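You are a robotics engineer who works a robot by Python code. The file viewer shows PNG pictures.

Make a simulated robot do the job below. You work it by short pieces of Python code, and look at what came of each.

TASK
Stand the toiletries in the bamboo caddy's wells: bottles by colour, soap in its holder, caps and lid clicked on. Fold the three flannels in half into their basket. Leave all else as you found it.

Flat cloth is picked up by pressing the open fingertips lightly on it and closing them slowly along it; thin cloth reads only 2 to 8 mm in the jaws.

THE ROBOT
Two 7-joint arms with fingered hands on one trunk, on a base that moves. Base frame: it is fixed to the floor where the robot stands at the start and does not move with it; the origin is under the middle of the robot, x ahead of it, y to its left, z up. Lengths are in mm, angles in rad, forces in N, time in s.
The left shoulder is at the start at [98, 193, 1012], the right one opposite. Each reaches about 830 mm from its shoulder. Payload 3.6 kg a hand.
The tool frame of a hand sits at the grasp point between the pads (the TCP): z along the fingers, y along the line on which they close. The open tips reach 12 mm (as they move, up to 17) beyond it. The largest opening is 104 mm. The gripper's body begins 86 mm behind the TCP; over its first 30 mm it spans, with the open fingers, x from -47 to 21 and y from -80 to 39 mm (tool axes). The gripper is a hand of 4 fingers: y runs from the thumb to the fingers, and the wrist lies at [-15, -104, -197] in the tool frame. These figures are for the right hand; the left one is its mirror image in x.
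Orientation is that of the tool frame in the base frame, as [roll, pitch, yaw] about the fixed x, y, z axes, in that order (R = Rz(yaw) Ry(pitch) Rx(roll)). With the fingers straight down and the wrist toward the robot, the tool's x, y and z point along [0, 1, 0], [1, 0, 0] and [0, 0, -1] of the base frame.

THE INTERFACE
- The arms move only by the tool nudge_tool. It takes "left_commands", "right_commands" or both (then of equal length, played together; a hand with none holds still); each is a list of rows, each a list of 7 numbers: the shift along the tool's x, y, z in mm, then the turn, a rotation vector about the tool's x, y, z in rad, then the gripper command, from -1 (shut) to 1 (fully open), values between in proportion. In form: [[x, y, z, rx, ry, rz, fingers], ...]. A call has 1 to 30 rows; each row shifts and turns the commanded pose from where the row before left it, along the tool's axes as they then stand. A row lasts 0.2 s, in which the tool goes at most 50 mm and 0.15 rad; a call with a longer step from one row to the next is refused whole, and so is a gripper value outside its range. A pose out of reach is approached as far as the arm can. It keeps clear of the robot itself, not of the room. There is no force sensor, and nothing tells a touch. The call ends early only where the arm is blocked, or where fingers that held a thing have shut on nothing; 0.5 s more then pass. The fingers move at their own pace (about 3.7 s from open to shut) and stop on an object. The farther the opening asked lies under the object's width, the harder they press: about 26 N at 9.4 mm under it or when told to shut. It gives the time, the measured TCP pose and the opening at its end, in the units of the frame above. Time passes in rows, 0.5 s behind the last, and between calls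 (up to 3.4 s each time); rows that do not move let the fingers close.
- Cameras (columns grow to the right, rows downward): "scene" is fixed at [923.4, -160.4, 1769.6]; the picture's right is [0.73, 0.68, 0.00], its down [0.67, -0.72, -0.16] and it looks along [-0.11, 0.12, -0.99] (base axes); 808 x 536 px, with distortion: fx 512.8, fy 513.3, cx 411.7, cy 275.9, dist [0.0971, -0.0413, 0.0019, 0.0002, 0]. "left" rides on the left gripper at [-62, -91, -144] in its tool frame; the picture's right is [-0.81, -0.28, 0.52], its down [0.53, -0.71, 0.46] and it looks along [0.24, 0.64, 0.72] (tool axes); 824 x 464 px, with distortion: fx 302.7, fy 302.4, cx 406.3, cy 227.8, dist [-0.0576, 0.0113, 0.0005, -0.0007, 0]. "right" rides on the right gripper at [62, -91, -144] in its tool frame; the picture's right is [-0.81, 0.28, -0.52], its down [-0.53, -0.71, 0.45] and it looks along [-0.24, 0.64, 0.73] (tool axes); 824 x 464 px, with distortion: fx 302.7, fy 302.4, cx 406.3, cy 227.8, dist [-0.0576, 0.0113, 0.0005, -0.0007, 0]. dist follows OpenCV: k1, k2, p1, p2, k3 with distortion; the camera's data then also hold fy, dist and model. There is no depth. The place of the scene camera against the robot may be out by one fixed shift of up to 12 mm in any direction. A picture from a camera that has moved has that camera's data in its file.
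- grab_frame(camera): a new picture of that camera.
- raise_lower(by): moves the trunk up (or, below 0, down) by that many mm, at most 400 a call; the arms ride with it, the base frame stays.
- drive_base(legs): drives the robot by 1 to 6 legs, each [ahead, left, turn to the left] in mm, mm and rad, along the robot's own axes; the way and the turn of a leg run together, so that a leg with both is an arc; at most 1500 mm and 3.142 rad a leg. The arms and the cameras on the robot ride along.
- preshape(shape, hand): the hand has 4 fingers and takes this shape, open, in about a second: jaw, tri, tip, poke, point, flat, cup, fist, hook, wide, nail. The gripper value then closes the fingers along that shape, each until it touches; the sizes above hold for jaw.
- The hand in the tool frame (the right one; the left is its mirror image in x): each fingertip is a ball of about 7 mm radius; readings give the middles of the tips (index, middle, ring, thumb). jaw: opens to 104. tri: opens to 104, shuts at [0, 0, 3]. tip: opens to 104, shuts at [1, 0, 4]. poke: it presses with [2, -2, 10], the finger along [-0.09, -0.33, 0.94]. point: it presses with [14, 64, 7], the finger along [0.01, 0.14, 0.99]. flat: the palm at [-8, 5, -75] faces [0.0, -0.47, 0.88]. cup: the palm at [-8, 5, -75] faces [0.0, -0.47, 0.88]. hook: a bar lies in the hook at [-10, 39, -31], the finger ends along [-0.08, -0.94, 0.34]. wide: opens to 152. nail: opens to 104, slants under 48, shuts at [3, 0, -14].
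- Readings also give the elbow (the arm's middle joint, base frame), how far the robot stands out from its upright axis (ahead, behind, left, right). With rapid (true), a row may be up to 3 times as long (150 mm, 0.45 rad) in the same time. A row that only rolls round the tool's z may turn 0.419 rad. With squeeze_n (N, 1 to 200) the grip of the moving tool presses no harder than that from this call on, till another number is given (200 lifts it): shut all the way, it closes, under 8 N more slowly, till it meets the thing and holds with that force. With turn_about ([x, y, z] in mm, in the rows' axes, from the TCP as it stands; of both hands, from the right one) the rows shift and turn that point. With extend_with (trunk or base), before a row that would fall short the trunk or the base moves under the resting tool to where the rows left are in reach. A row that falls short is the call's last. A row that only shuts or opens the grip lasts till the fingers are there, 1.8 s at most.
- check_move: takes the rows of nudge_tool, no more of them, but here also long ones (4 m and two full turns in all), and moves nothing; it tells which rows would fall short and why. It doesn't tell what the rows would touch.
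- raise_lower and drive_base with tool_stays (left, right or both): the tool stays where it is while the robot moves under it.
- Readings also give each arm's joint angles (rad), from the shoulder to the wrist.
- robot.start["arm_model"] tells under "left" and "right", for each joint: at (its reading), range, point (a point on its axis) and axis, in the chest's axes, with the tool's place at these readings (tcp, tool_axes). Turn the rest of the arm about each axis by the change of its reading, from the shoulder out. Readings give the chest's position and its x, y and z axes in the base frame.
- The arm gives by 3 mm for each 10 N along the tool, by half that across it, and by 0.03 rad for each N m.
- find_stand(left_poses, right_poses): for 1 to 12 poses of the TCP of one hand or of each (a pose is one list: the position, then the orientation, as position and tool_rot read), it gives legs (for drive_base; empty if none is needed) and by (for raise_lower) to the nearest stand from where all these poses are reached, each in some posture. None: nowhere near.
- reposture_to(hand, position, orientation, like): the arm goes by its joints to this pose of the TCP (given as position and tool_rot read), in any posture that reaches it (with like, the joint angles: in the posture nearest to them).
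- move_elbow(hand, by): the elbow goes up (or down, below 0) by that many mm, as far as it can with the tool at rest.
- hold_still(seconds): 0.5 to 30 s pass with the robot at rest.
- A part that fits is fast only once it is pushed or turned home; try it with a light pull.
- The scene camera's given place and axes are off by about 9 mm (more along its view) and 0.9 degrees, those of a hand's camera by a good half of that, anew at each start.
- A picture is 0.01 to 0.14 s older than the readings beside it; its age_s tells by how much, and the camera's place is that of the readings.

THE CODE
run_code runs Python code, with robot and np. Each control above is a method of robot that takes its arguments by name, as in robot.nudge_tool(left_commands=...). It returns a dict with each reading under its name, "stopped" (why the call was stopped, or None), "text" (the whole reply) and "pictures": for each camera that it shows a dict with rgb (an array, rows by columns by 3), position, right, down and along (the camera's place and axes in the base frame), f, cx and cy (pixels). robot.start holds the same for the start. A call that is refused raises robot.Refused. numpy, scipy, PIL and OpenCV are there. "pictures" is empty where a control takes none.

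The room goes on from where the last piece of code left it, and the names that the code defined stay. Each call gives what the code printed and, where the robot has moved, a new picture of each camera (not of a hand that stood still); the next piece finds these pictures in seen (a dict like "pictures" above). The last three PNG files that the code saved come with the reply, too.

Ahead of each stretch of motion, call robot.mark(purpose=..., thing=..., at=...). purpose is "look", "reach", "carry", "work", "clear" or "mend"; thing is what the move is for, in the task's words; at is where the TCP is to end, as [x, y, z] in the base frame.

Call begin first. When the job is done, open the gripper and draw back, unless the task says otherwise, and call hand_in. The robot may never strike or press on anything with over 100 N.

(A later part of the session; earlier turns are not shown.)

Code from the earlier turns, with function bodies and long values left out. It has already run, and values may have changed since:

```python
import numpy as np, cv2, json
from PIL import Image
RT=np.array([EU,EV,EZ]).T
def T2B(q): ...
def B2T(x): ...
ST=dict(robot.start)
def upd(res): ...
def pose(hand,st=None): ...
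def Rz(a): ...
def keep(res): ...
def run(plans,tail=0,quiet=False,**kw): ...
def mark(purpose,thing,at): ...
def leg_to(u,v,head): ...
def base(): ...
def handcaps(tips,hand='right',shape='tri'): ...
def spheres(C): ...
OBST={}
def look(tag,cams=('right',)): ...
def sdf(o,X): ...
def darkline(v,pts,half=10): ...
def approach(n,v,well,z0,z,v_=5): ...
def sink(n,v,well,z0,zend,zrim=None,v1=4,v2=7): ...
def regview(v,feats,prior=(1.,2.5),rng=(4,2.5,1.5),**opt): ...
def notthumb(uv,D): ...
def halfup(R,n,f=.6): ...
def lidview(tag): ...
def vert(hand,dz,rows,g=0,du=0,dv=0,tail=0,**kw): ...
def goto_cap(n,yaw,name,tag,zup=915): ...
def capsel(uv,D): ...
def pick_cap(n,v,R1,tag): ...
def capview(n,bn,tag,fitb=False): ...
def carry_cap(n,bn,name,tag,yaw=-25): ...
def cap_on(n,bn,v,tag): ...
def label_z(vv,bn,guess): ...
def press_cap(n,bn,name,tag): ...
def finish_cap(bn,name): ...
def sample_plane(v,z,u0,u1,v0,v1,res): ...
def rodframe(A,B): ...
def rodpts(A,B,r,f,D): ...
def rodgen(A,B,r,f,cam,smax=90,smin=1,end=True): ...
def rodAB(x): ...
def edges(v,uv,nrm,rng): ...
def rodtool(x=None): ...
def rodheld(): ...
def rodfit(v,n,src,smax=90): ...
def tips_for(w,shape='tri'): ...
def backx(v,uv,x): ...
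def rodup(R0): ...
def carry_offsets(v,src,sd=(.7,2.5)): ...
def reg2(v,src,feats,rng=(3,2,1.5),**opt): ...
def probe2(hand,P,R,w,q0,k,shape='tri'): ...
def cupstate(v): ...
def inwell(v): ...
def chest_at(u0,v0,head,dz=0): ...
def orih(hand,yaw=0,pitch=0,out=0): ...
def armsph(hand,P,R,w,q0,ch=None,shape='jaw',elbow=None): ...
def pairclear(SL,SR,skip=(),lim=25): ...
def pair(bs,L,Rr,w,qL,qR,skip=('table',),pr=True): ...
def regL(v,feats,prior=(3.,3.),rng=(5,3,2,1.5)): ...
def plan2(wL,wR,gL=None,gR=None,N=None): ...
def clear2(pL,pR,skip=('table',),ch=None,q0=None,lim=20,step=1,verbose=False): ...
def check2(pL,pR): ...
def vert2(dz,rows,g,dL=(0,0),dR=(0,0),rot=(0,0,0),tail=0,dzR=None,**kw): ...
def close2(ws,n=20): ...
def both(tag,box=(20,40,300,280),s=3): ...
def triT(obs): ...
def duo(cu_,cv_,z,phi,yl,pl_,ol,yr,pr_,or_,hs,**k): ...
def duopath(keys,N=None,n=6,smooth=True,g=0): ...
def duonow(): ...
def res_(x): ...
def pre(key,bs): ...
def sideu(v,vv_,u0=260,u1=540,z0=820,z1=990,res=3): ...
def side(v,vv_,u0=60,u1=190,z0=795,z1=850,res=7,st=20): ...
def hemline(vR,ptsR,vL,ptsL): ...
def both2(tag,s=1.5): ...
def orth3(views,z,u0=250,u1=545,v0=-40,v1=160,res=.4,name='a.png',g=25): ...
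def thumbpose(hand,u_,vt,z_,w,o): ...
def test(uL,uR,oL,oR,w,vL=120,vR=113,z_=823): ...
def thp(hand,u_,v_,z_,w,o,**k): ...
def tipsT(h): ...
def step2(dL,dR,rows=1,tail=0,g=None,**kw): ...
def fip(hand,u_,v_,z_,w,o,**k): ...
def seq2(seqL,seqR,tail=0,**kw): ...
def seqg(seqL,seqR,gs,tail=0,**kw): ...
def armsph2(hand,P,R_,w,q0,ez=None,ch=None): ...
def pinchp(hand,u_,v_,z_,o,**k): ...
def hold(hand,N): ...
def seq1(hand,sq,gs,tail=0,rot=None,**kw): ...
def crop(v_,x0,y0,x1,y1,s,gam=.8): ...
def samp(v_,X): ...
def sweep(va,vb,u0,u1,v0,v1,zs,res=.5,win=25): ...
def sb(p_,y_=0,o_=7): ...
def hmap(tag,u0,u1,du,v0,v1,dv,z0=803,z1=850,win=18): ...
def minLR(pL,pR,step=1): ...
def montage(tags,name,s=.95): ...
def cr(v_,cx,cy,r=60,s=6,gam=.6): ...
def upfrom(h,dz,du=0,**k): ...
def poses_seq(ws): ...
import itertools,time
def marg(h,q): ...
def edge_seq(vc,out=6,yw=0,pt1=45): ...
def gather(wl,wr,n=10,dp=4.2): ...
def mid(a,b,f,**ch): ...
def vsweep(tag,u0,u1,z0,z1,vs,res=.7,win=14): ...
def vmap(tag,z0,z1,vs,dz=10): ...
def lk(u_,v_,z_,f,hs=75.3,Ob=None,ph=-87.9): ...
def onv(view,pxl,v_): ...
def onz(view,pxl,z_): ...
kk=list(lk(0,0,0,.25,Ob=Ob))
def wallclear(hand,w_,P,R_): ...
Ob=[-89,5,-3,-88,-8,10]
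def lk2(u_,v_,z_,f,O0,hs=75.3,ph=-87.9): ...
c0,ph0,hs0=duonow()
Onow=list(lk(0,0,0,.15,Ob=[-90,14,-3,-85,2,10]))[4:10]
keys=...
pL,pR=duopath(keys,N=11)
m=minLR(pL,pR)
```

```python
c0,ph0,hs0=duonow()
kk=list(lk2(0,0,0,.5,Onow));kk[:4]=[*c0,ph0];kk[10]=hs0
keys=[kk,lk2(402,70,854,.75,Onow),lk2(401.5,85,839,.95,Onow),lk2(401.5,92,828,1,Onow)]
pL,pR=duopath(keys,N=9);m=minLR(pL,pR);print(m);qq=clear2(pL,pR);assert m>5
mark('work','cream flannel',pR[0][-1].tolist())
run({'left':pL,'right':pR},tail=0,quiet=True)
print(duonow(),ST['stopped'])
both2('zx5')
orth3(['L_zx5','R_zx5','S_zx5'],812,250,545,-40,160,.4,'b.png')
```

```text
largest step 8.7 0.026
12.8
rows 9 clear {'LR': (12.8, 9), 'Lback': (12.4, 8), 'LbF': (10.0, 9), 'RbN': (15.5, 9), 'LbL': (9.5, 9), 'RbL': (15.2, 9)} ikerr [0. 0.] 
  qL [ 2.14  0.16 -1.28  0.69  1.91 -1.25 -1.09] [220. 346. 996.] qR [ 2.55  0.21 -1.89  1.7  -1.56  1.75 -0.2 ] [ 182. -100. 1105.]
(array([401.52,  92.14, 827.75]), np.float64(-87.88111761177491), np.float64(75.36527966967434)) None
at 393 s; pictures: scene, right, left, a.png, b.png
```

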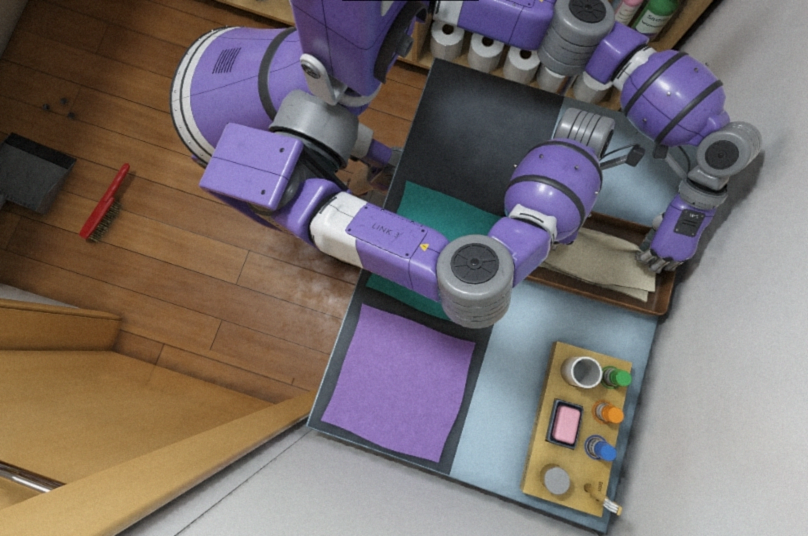

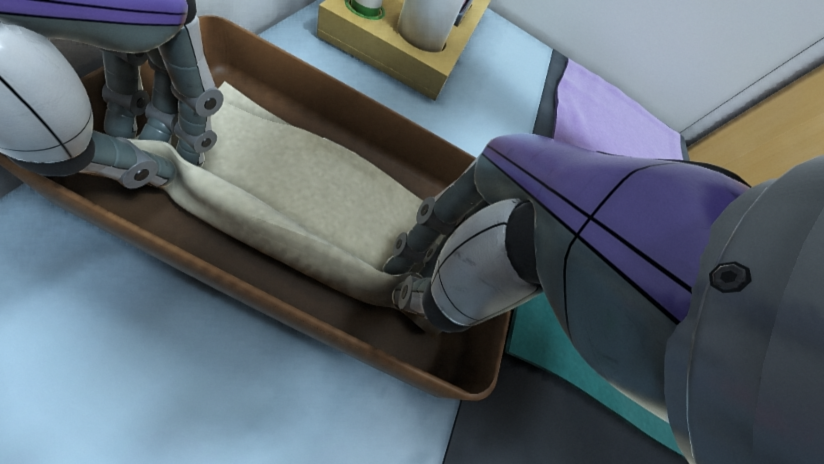

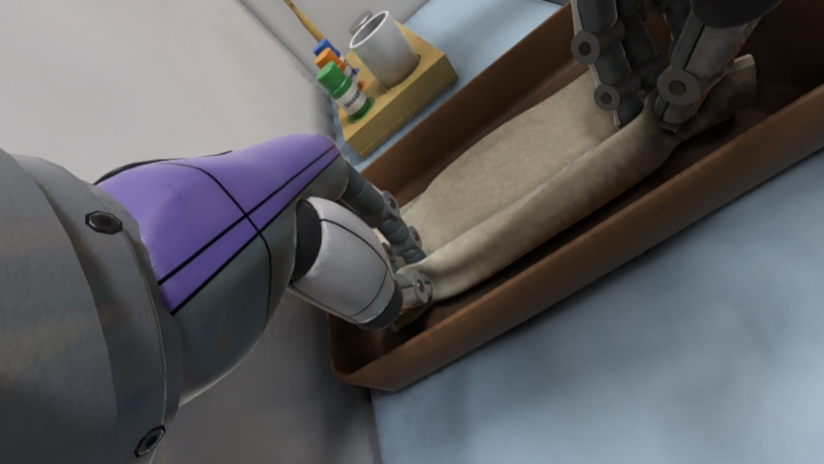

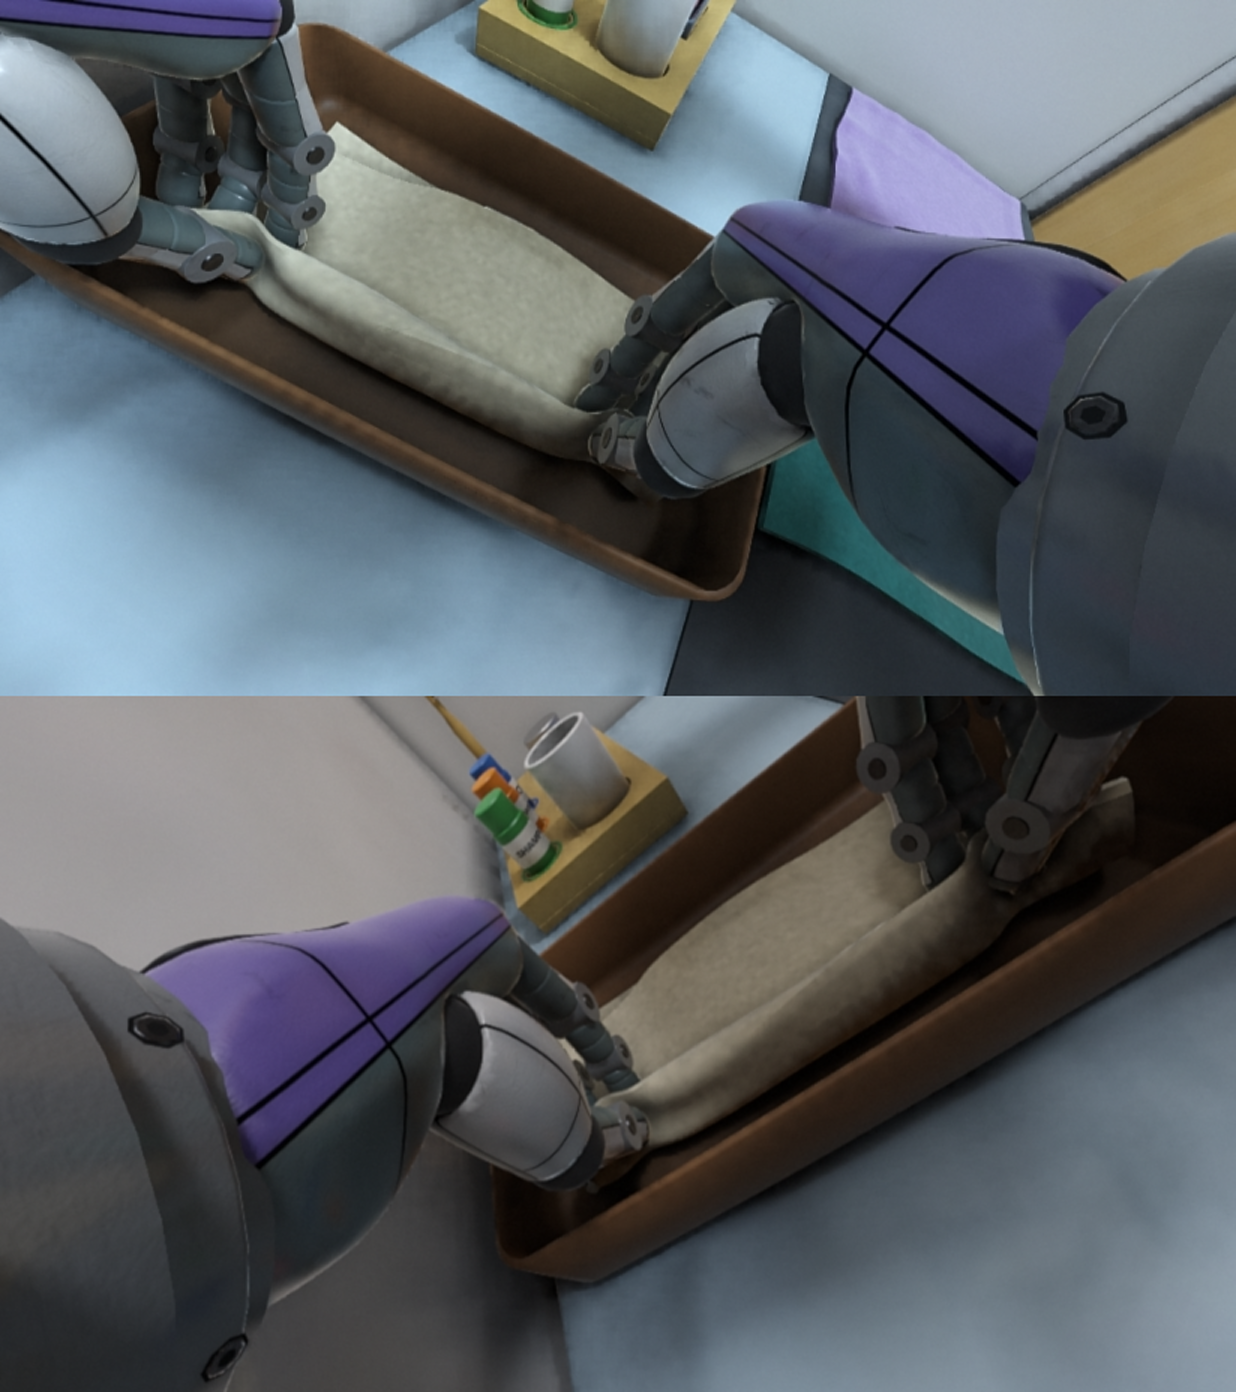

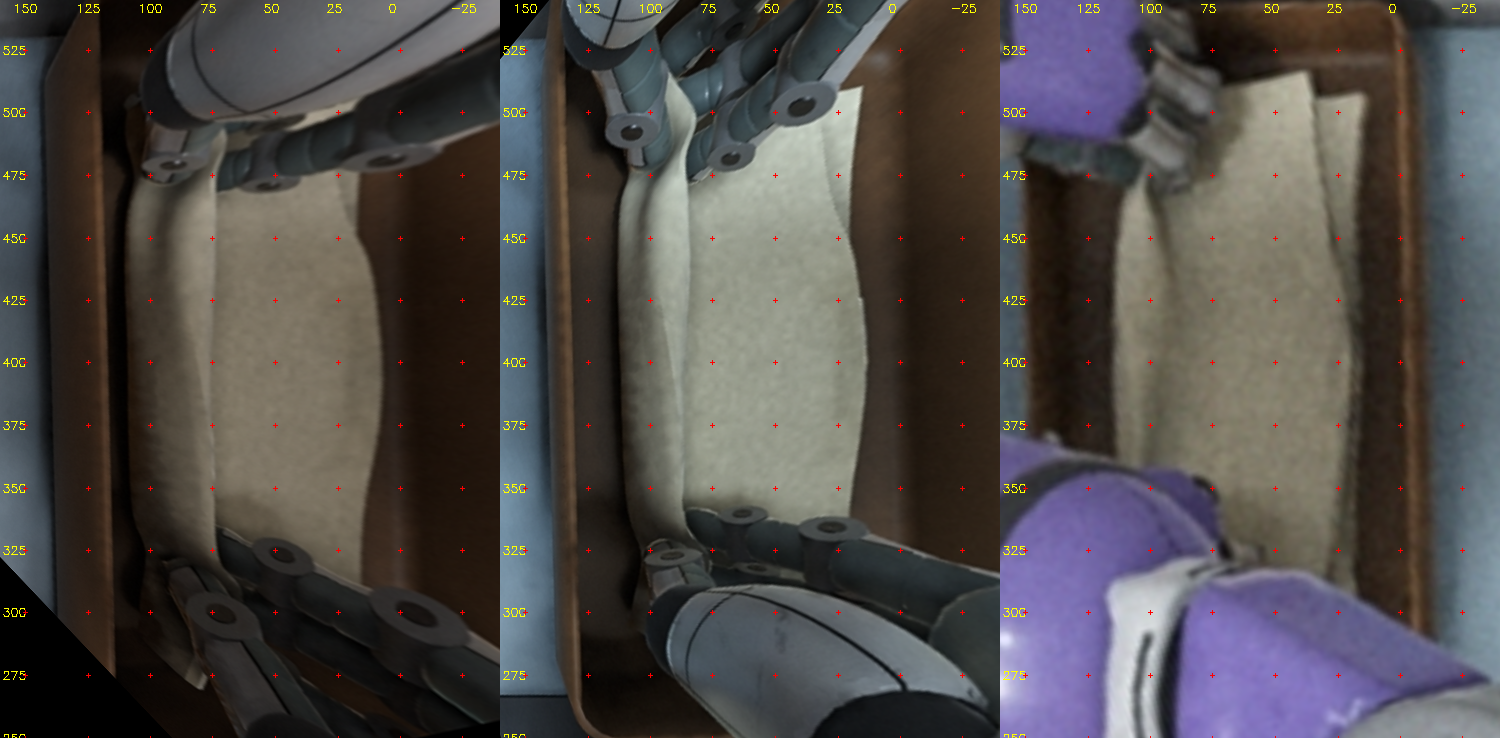

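```python
mark('clear','cream flannel',T2B([327,90,895]).tolist())
sq=[(0,-2,-1.5),(0,-2,-1.5),(0,-1.5,0),(0,-1,0),(0,0,0)]
seqg(sq,sq,[6,12,17,22,22],squeeze_n=200)
look('zx6',('left','right'))
sq=[(0,2,4),(0,2.5,6),(0,1.5,10),(0,0,16),(0,0,20),(0,0,12)]
seqg(sq,sq,[22]*6)
print(duonow())
both2('zx7')
orth3(['L_zx7','R_zx7','S_zx7'],813,250,545,-40,160,.4,'b.png')
montage(['zx6'],'c.png')
```

```text
left asked [ 0.  -6.5 -3. ] went [ 0.3 -6.7 -3. ] tips [[488.2, 73.6, 826.0], [477.2, 110.1, 824.3]] w 21.6 None
right asked [ 0.  -6.5 -3. ] went [ 0.5 -6.5 -2.3] tips [[317.5, 68.8, 820.1], [325.9, 105.5, 828.9]] w 18.9 None
left asked [ 0.  6. 68.] went [-0.6  5.9 68.2] tips [[487.7, 79.5, 894.2], [476.6, 116.0, 892.5]] w 21.6 None
right asked [ 0.  6. 68.] went [-0.2  5.5 67.5] tips [[317.3, 74.4, 887.6], [325.7, 111.0, 896.4]] w 19.0 None
(array([401.54,  91.25, 892.95]), np.float64(-87.77722335970702), np.float64(75.09714126467004))
at 396 s; pictures: scene, right, left, a.png, b.png, c.png
```

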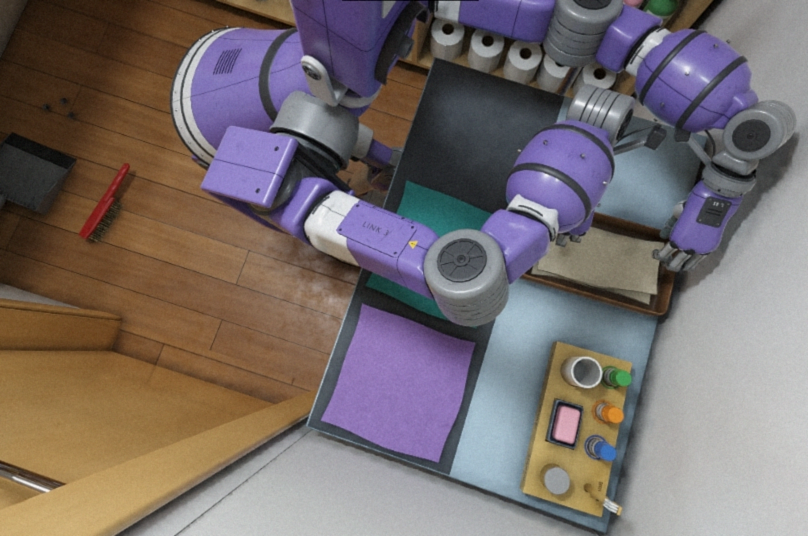

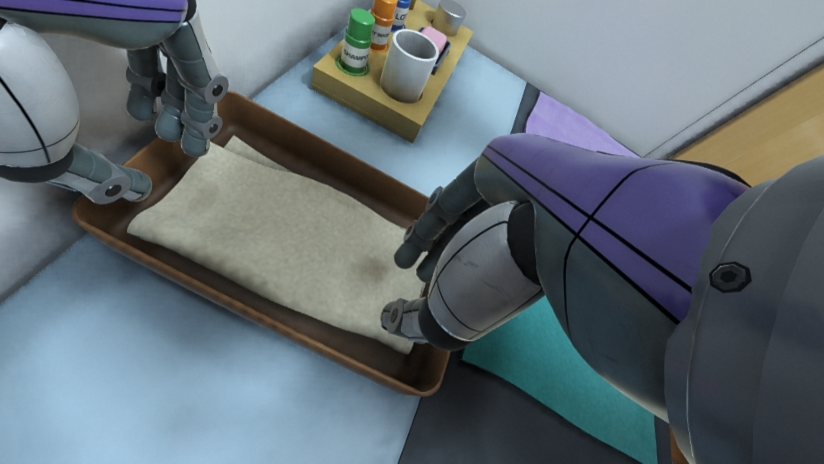

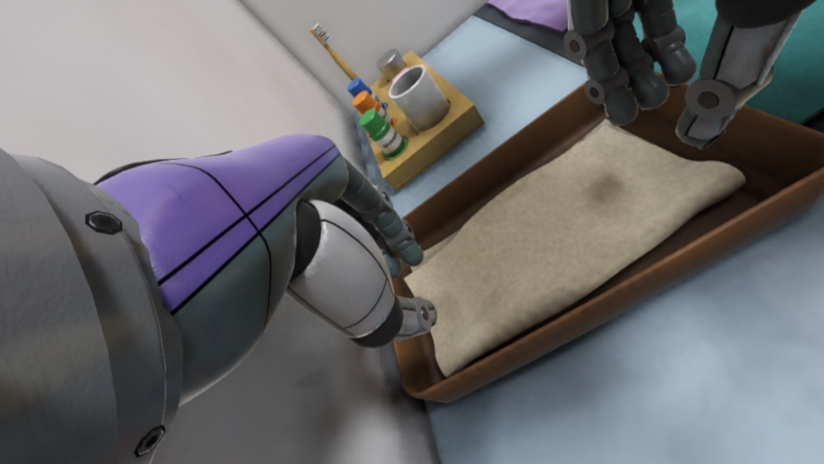

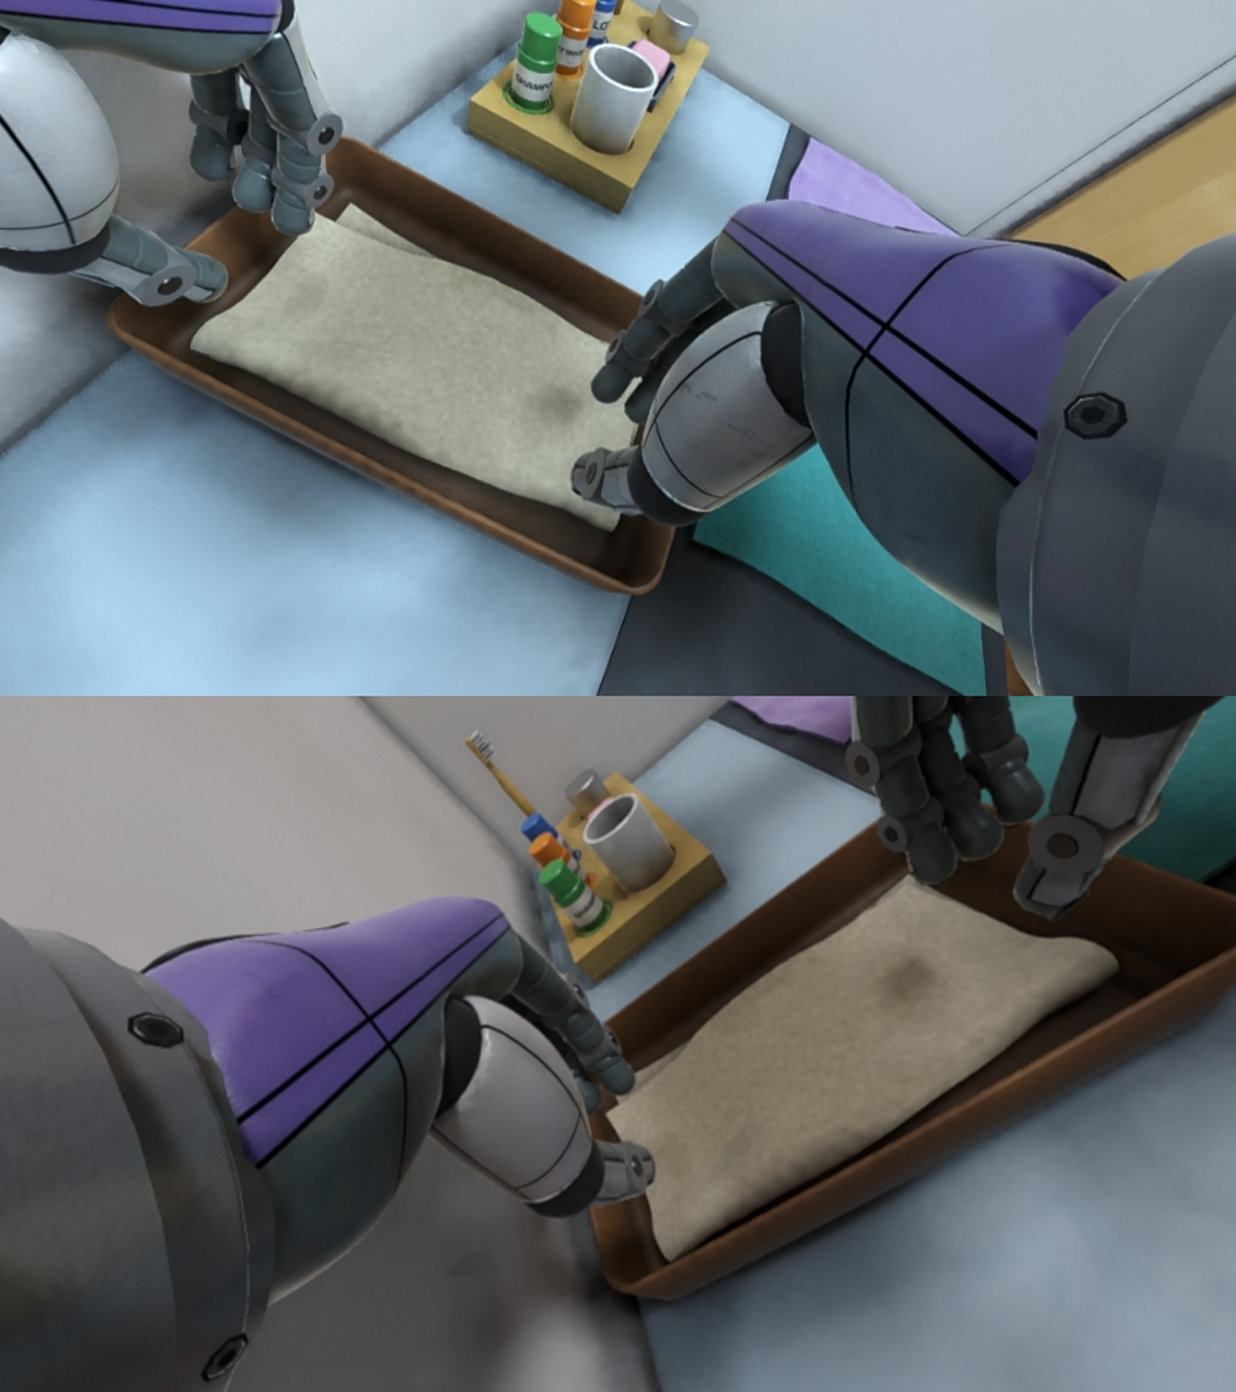

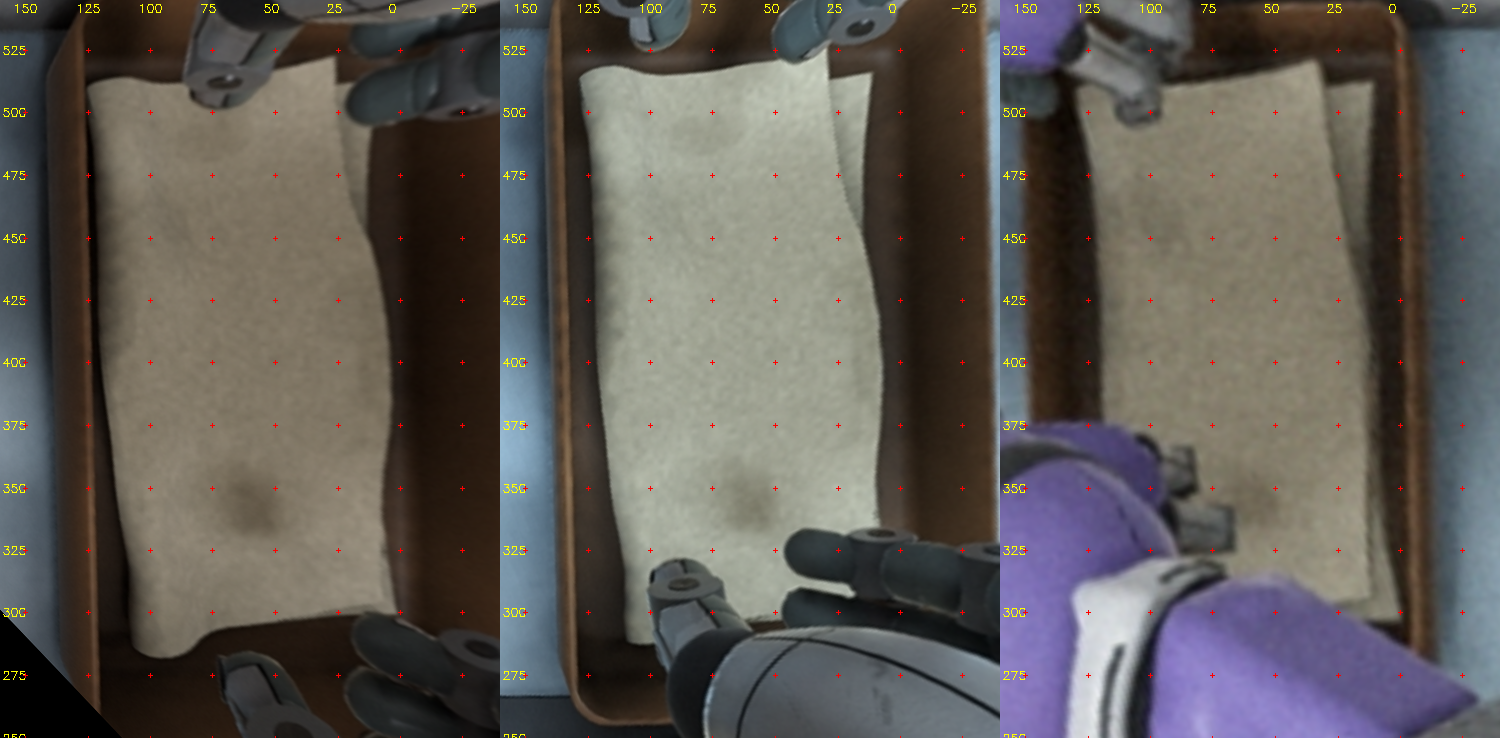

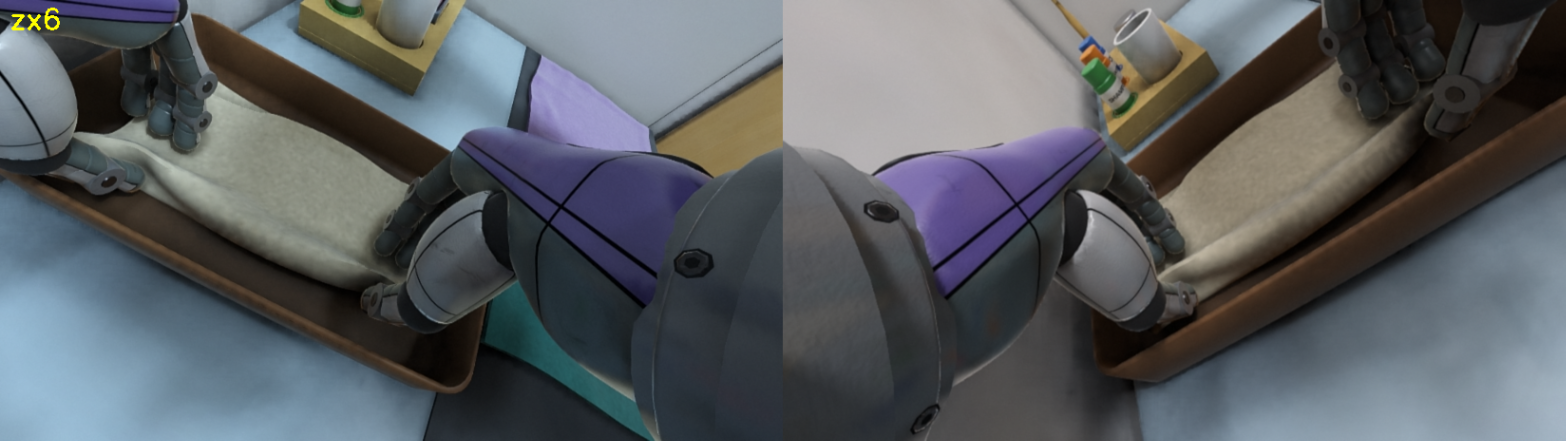

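```python
hmap('zx7',310,510,25,10,130,15,z0=803,z1=840,win=18)
orth3(['S_zy3','S_zz5'],806,-20,270,-390,120,.6,'a.png')
print(base(),ST['left_joint angles'],ST['right_joint angles'])
```

```text
130   115   100    85    70    55    40    25    10
510   3/5   6/3  25/5  18/3  15/2  27/5  25/7  30/5  26/2
485  39/4  35/8  27/7  25/8  25/8  25/6  24/8  21/8  19/3
460  23/5  33/8  27/8  24/8  23/8  23/7  24/7  21/8  18/6
435  22/6  15/6  27/7  24/9  23/8  23/8  23/8  27/9  23/6
410  23/6  29/7  25/8  23/9  22/9  22/9  23/9  26/8  23/4
385  25/6  25/7  24/8  22/9  22/9  22/9  22/8  25/8  24/3
360  22/4  27/8  26/7  22/8  22/8  21/8  20/9  23/8  23/8
335  20/3  27/8  26/6  21/8  20/8  20/7  38/3  25/2  22/3
310  22/2  25/6  11/5  36/2  23/3  20/4  38/3  31/5   3/2
(array([-201. ,  151.7]), np.float64(-3.16)) [2.267, 0.136, -1.299, 0.63, 1.965, -1.342, -1.052] [2.656, 0.229, -1.812, 1.667, -1.464, 1.845, -0.276]
at 396 s; pictures: a.png
```

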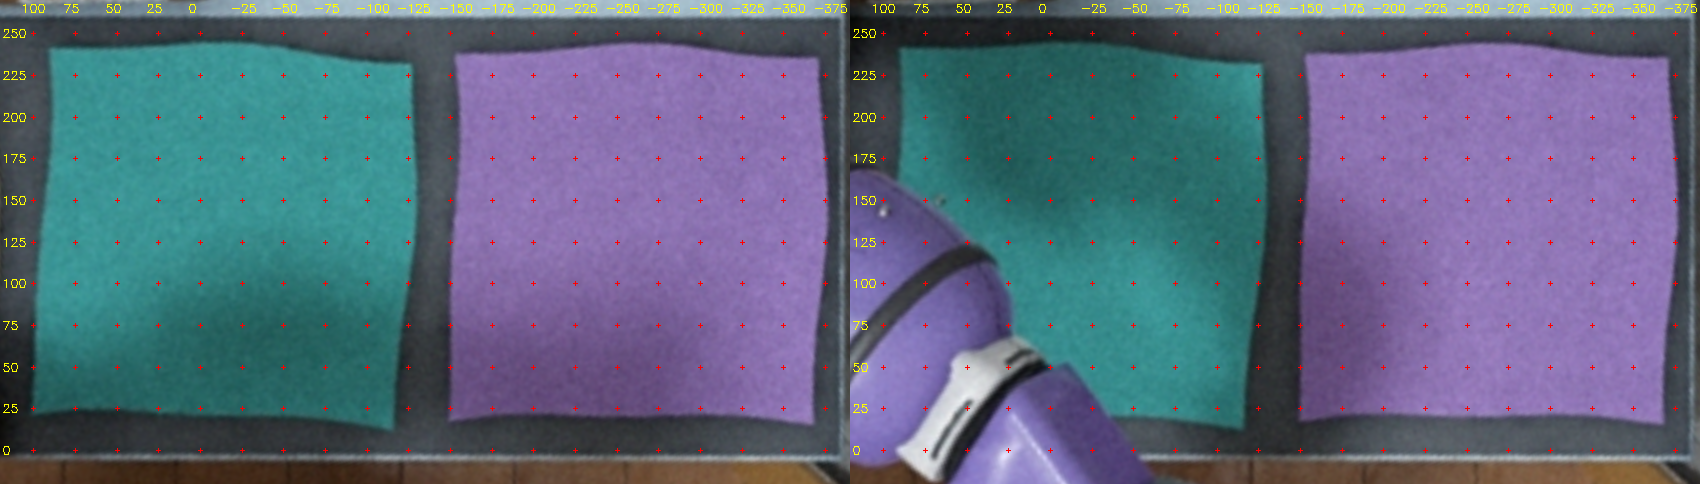

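```python
qL0,qR0=np.array(ST['left_joint angles']),np.array(ST['right_joint angles'])
def pinch_poses(uc,vf,yl=-90,yr=-90,rot=0,hs=76):
    """vf: fingertips' v at the first press"""
    out=[]
    for v_,z_,w,pt in ((vf,813,60,-3.5),(vf+42,813,8,3),(vf+42,975,6,3)):
        d=np.tan(np.radians(rot))*(hs+11)
        out.append((fip('left',uc+hs+11,v_+d,z_,w,(yl,pt,6),g=w),fip('right',uc-hs-11,v_-d,z_,w,(yr,pt,6),g=w)))
    return out
def evalbase(bs,PP,skip=('table',)):
    ch=chest_at(*bs);qL,qR=qL0,qR0;res={};em=0;mg=9;Es=[]
    for wl,wr in PP:
        SL,qL,eL,EL=armsph('left',wl['p'],wl['R'],wl['g'],qL,ch);SR,qR,eR,ER=armsph('right',wr['p'],wr['R'],wr['g'],qR,ch)
        em=max(em,eL,eR);mg=min(mg,marg('left',qL),marg('right',qR))
        for k,v_ in pairclear(SL,SR,skip,60).items():
            d=v_[0] if k=='LR' else v_;res[k]=min(res.get(k,1e9),d)
        res['door']=min(res.get('door',1e9),round(float((SR[:,1]-SR[:,3]).min()+389),0));Es.append((EL.round(),ER.round()))
    return round(em,1),round(mg,2),res,Es[0],qL.round(2),qR.round(2)
PT=pinch_poses(129,-61,-92,-92,-2.7);t0=time.time()
for bs in [(-470,100,-3),(-420,150,-10),(-380,200,-20),(-340,230,-30),(-300,260,-40),(-350,150,-15),(-300,200,-25),(-400,240,-25)]:
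    r=evalbase(bs,PT);print(bs,r[0],r[1],{k:v for k,v in r[2].items() if v<40},r[3],r[4],r[5])
print(time.time()-t0)
PPu=pinch_poses(130,-308,-90,-90,0)
for bs in [(-330,20,-20),(-300,60,-35),(-280,100,-45),(-260,130,-55),(-330,60,-45),(-330,100,-55),(-280,60,-55),(-260,130,-70),(-350,0,-35)]:
    r=evalbase(bs,PPu);print(bs,r[0],r[1],{k:v for k,v in r[2].items() if v<40},r[3],r[4],r[5])
```

```text
(-470, 100, -3) 41.1 0.0 {'LR': -58.5, 'LbN': 28.8, 'LbR': 28.8} (array([ -68.,  179., 1016.]), array([ -92., -182., 1099.])) [ 2.43 -0.16 -1.11  0.19  1.86 -1.56 -1.06] [ 2.89  0.17 -1.95  1.5  -1.28  2.01 -0.46]
(-420, 150, -10) 0.0 0.0 {'LR': -26.0, 'LbN': 28.8, 'LbR': 28.8} (array([   9.,  228., 1008.]), array([ -85., -183., 1105.])) [ 2.44 -0.03 -1.28  0.4   2.01 -1.54 -0.87] [ 2.9   0.22 -1.87  1.69 -1.28  2.01 -0.41]
(-380, 200, -20) 0.0 0.0 {'LR': 10.1, 'LbN': 28.8, 'LbR': 28.8} (array([  89.,  305., 1001.]), array([-101., -174., 1109.])) [ 2.39  0.35 -1.31  1.03  1.98 -1.36 -0.48] [ 2.88  0.21 -1.78  1.77 -1.34  2.01 -0.46]
(-340, 230, -30) 0.0 0.0 {'LR': 10.1, 'LbN': 28.8, 'LbR': 28.8} (array([155., 337., 998.]), array([-114., -167., 1112.])) [ 2.38  0.62 -1.31  1.39  1.91 -1.29 -0.23] [ 2.85  0.15 -1.68  1.82 -1.38  2.01 -0.5 ]
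(-300, 260, -40) 0.0 0.03 {'LR': 10.1, 'Lmop': 7.8, 'LbN': 28.8, 'LbR': 28.8} (array([213., 349., 993.]), array([-132., -154., 1114.])) [ 2.36  0.84 -1.26  1.65  1.83 -1.28 -0.01] [ 2.84  0.11 -1.62  1.86 -1.42  1.98 -0.56]
(-350, 150, -15) 0.0 0.0 {'LR': 10.1, 'LbN': 28.8, 'LbR': 28.8} (array([108., 316., 999.]), array([ -39., -195., 1113.])) [ 2.38  0.41 -1.3   1.25  2.   -1.34 -0.41] [ 2.94  0.2  -1.77  1.89 -1.17  2.01 -0.25]
(-300, 200, -25) 0.0 0.0 {'LR': 10.1, 'Lmop': 34.0, 'LbN': 28.8, 'LbR': 28.8} (array([184., 345., 996.]), array([ -53., -190., 1116.])) [ 2.37  0.61 -1.28  1.56  1.9  -1.27 -0.13] [ 2.93  0.22 -1.67  2.01 -1.2   2.01 -0.29]
(-400, 240, -25) 0.0 0.01 {'LR': 10.1, 'LbN': 28.8, 'LbR': 28.8} (array([  74.,  295., 1003.]), array([-147., -147., 1106.])) [ 2.4   0.32 -1.32  0.87  1.96 -1.38 -0.54] [ 2.82  0.18 -1.76  1.65 -1.47  1.99 -0.63]
1.372107982635498
(-330, 20, -20) 0.0 0.0 {'LR': 9.9, 'Rrwall': -59.6, 'Rframe': -72.6, 'door': -104.0} (array([ 131.,   88., 1004.]), array([-112., -423., 1109.])) [ 2.4   0.24 -1.33  1.12  1.91 -1.26 -0.27] [ 2.93  0.5  -1.79  2.05 -1.37  2.01 -0.5 ]
(-300, 60, -35) 0.0 0.07 {'LR': 9.9, 'Rrwall': -28.1, 'Rframe': -38.7, 'door': -74.0} (array([200., 106., 998.]), array([-154., -393., 1114.])) [ 2.38  0.57 -1.3   1.45  1.79 -1.24 -0.01] [ 2.87  0.34 -1.71  1.97 -1.47  1.94 -0.66]
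(-280, 100, -45) 0.0 0.11 {'LR': 9.9, 'Rrwall': 19.5, 'Rframe': 9.9, 'door': -39.0} (array([234., 109., 992.]), array([-190., -358., 1114.])) [ 2.36  0.73 -1.26  1.56  1.71 -1.26  0.12] [ 2.86  0.27 -1.7   1.9  -1.55  1.85 -0.82]
(-260, 130, -55) 0.0 0.12 {'LR': 9.9, 'door': -2.0} (array([263., 108., 989.]), array([-217., -321., 1114.])) [ 2.34  0.91 -1.22  1.68  1.65 -1.3   0.23] [ 2.84  0.17 -1.69  1.81 -1.6   1.77 -0.95]
(-330, 60, -45) 0.0 0.14 {'LR': 9.9, 'Rrwall': 24.1, 'Rframe': 14.7, 'door': -42.0} (array([189., 104., 996.]), array([-190., -361., 1110.])) [ 2.38  0.84 -1.29  1.5   1.8  -1.28 -0.05] [ 2.83  0.07 -1.69  1.69 -1.55  1.87 -0.82]
(-330, 100, -55) 0.0 0.15 {'LR': 9.9, 'door': 8.0} (array([197., 106., 997.]), array([-227., -311., 1105.])) [ 2.38  1.   -1.28  1.52  1.77 -1.3  -0.01] [ 2.82 -0.07 -1.69  1.51 -1.61  1.76 -1.01]
(-280, 60, -55) 0.0 0.13 {'LR': 9.9, 'Rrwall': 23.9, 'Rframe': 14.3, 'door': -39.0} (array([247., 109., 995.]), array([-190., -358., 1114.])) [ 2.35  1.13 -1.22  1.82  1.75 -1.31  0.16] [ 2.84 -0.01 -1.6   1.76 -1.54  1.85 -0.82]
(-260, 130, -70) 0.0 0.14 {'LR': 9.9} (array([ 269.,  109., 1003.]), array([-241., -277., 1108.])) [ 2.37  1.33 -1.22  1.85  1.69 -1.33  0.25] [ 2.83 -0.14 -1.61  1.57 -1.64  1.68 -1.1 ]
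(-350, 0, -35) 0.0 0.05 {'LR': 9.9, 'Rrwall': -28.8, 'Rframe': -39.0, 'door': -81.0} (array([155.,  96., 998.]), array([-147., -400., 1111.])) [ 2.38  0.72 -1.3   1.42  1.88 -1.29 -0.18] [ 2.83  0.1  -1.68  1.73 -1.47  1.96 -0.64]
at 396 s; pictures: none, as the robot has not moved
```

```python
BT=(-370,175,-18)
r=evalbase(BT,PT);print(r)
# where the hands ride during the drive
b0,h0=base();worst={}
SL,_,_,_=armsph('left',*pose('left'),22,qL0);SR,_,_,_=armsph('right',*pose('right'),22,qR0)
def ride(S,bs):
    S=S.copy();S[:,:2]=np.array(bs[:2])+(S[:,:2]-b0)@Rz(np.radians(bs[2]-h0))[:2,:2].T;return S
for f in np.linspace(0,1,9):
    bs=np.r_[b0,h0]*(1-f)+np.array(BT)*f
    for k,v_ in pairclear(ride(SL,bs),ride(SR,bs),('table',),45).items():
        if k!='LR': worst[k]=min(worst.get(k,1e9),v_)
print(worst)
assert min(worst.values())>8
mark('reach','teal flannel',T2B([54,-19,825]).tolist())
res=upd(robot.drive_base(legs=[leg_to(*BT)]));keep(res);print(res['stopped'],base(),duonow())
look('zw1',('left','right','scene'))
orth3(['L_zw1','R_zw1','S_zw1'],806,-20,270,-150,130,.5,'b.png')
```

```text
(np.float64(0.0), 0.0, {'LR': 10.1, 'LbN': 28.8, 'LbR': 28.8, 'door': 134.0}, (array([  96.,  309., 1000.]), array([ -76., -185., 1110.])), array([ 2.39,  0.38, -1.31,  1.13,  1.99, -1.35, -0.46]), array([ 2.91,  0.19, -1.78,  1.81, -1.26,  2.01, -0.37]))
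{'Lback': 12.8, 'Lmop': 43.8, 'RbN': 35.7, 'LbL': 42.2, 'LbR': 39.0, 'LbN': 41.3}
None (array([-369.1,  175.7]), np.float64(-17.6)) (array([197.47, -37.11, 893.26]), np.float64(-102.36491222519025), np.float64(75.22411144360838))
at 397 s; pictures: scene, right, left, b.png
```

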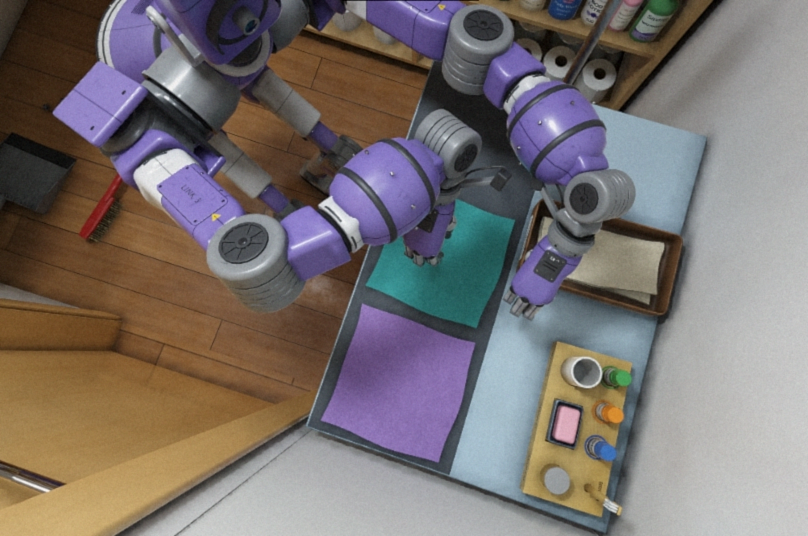

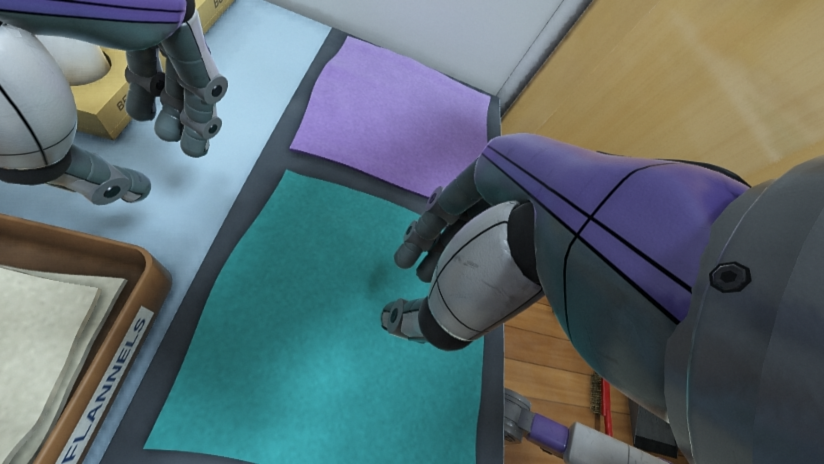

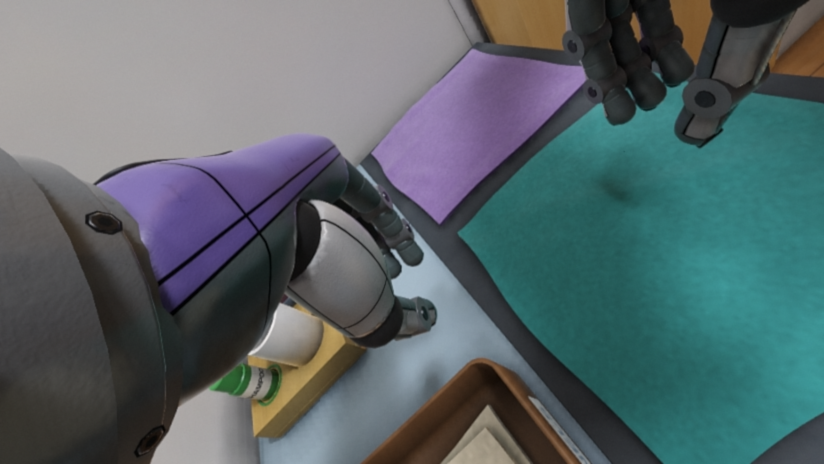

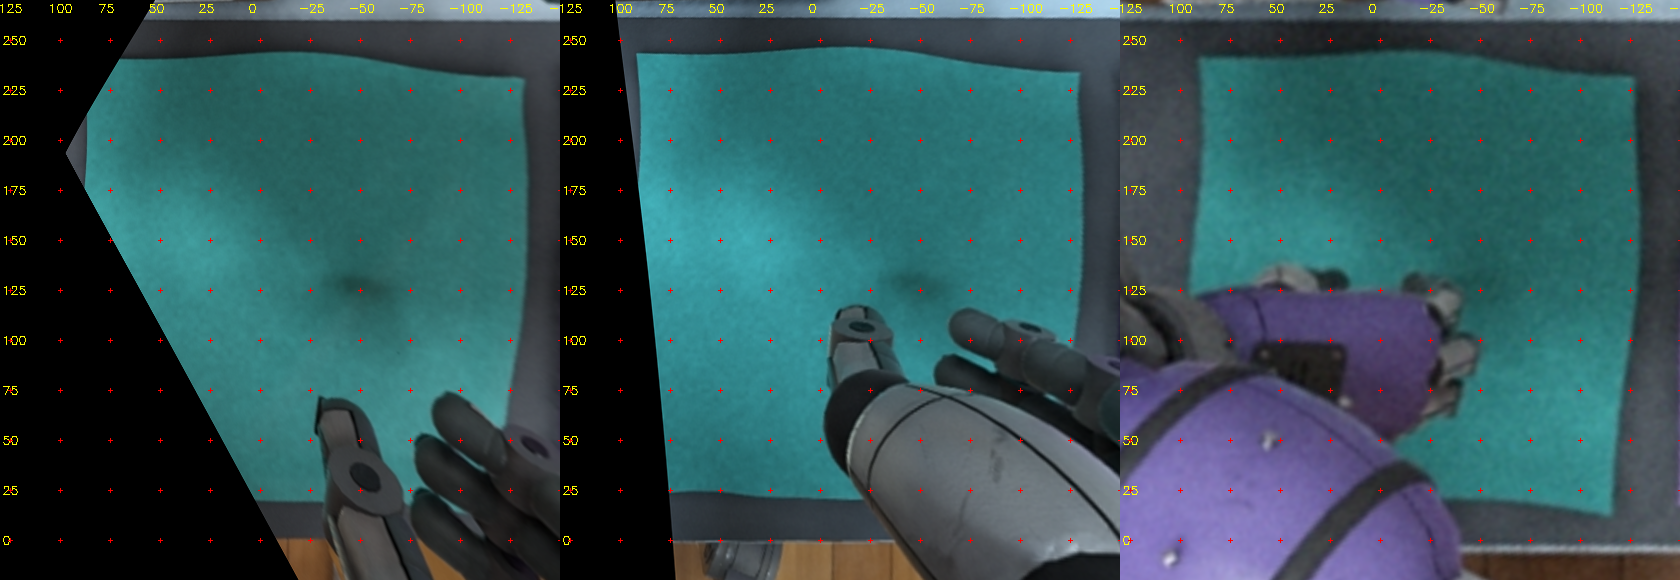

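```python
oT=(-92.5,-3.5,6)
wL=[fip('left',228,-66,868,48,(-95,0,5),g=48),fip('left',217,-67.5,832,60,oT,g=60,b=8),fip('left',217,-67.5,818,60,oT,g=60,v=12)]
wR=[fip('right',53,-55,866,48,(-95,-5,8),g=48),fip('right',43,-58,832,60,oT,g=60,b=8),fip('right',43,-58,818,60,oT,g=60,v=12)]
pL,pR=plan2(wL,wR);m=minLR(pL,pR);print(m);clear2(pL,pR);assert m>5
mark('reach','teal flannel',pR[0][-1].tolist())
run({'left':pL,'right':pR},tail=1,quiet=True)
tl,tr=tipsT('left'),tipsT('right');print(ST['stopped'],tl,tr)
assert ST['stopped'] is None and abs(tl[1,2]-818)<3 and abs(tr[1,2]-818)<3
dzl,dzr=811-tl[1,2],811-tr[1,2]
mark('work','teal flannel',(pose('right')[0]+RT@np.array([2,41,dzr])).tolist())
f=np.array([.08,.12,.16,.16,.16,.16,.16])
seq2([(0,0,dzl*.65),(0,0,dzl*.35)]+[(1.9*x,41*x,0) for x in f],[(0,0,dzr*.65),(0,0,dzr*.35)]+[(1.9*x,41*x,0) for x in f],tail=0)
tl,tr=tipsT('left'),tipsT('right');print(tl,tr)
both2('zw2')
orth3(['L_zw2','R_zw2','S_zw2'],806,-20,270,-150,130,.5,'b.png')
```

```text
13.2
rows 6 clear {'LR': (11.9, 0)} ikerr [0. 0.] 
  qL [ 2.18  0.33 -1.44  1.13  1.86 -1.2  -0.53] [  95.  305. 1002.] qR [ 2.59  0.29 -1.89  2.   -1.54  1.79 -0.18] [ -77. -185. 1113.]
None [[199.7 -66.  820. ]
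 [217.2 -67.7 817.7]
 [234.5 -69.3 820.7]
 [210.    7.5 824.7]] [[ 61.3 -58.9 819.8]
 [ 44.1 -57.7 817.7]
 [ 26.7 -58.4 819.6]
 [ 58.1  16.6 824.1]]
left asked [ 1.9 41.  -6.7] went [ 1.7 40.6 -5.7] thumb [211.8, 48.1, 818.9] w 59.7 None
right asked [ 1.9 41.  -6.7] went [ 1.9 40.3 -5.8] thumb [60.4, 49.2, 819.9] w 51.7 None
[[201.4 -25.3 814.4]
 [218.9 -27.1 812.1]
 [236.1 -28.7 815.1]
 [211.8  48.1 818.9]] [[ 63.1 -14.  814.6]
 [ 46.  -17.4 812.1]
 [ 30.1  -9.6 814.4]
 [ 60.4  49.2 819.9]]
at 402 s; pictures: scene, right, left, a.png, b.png
```

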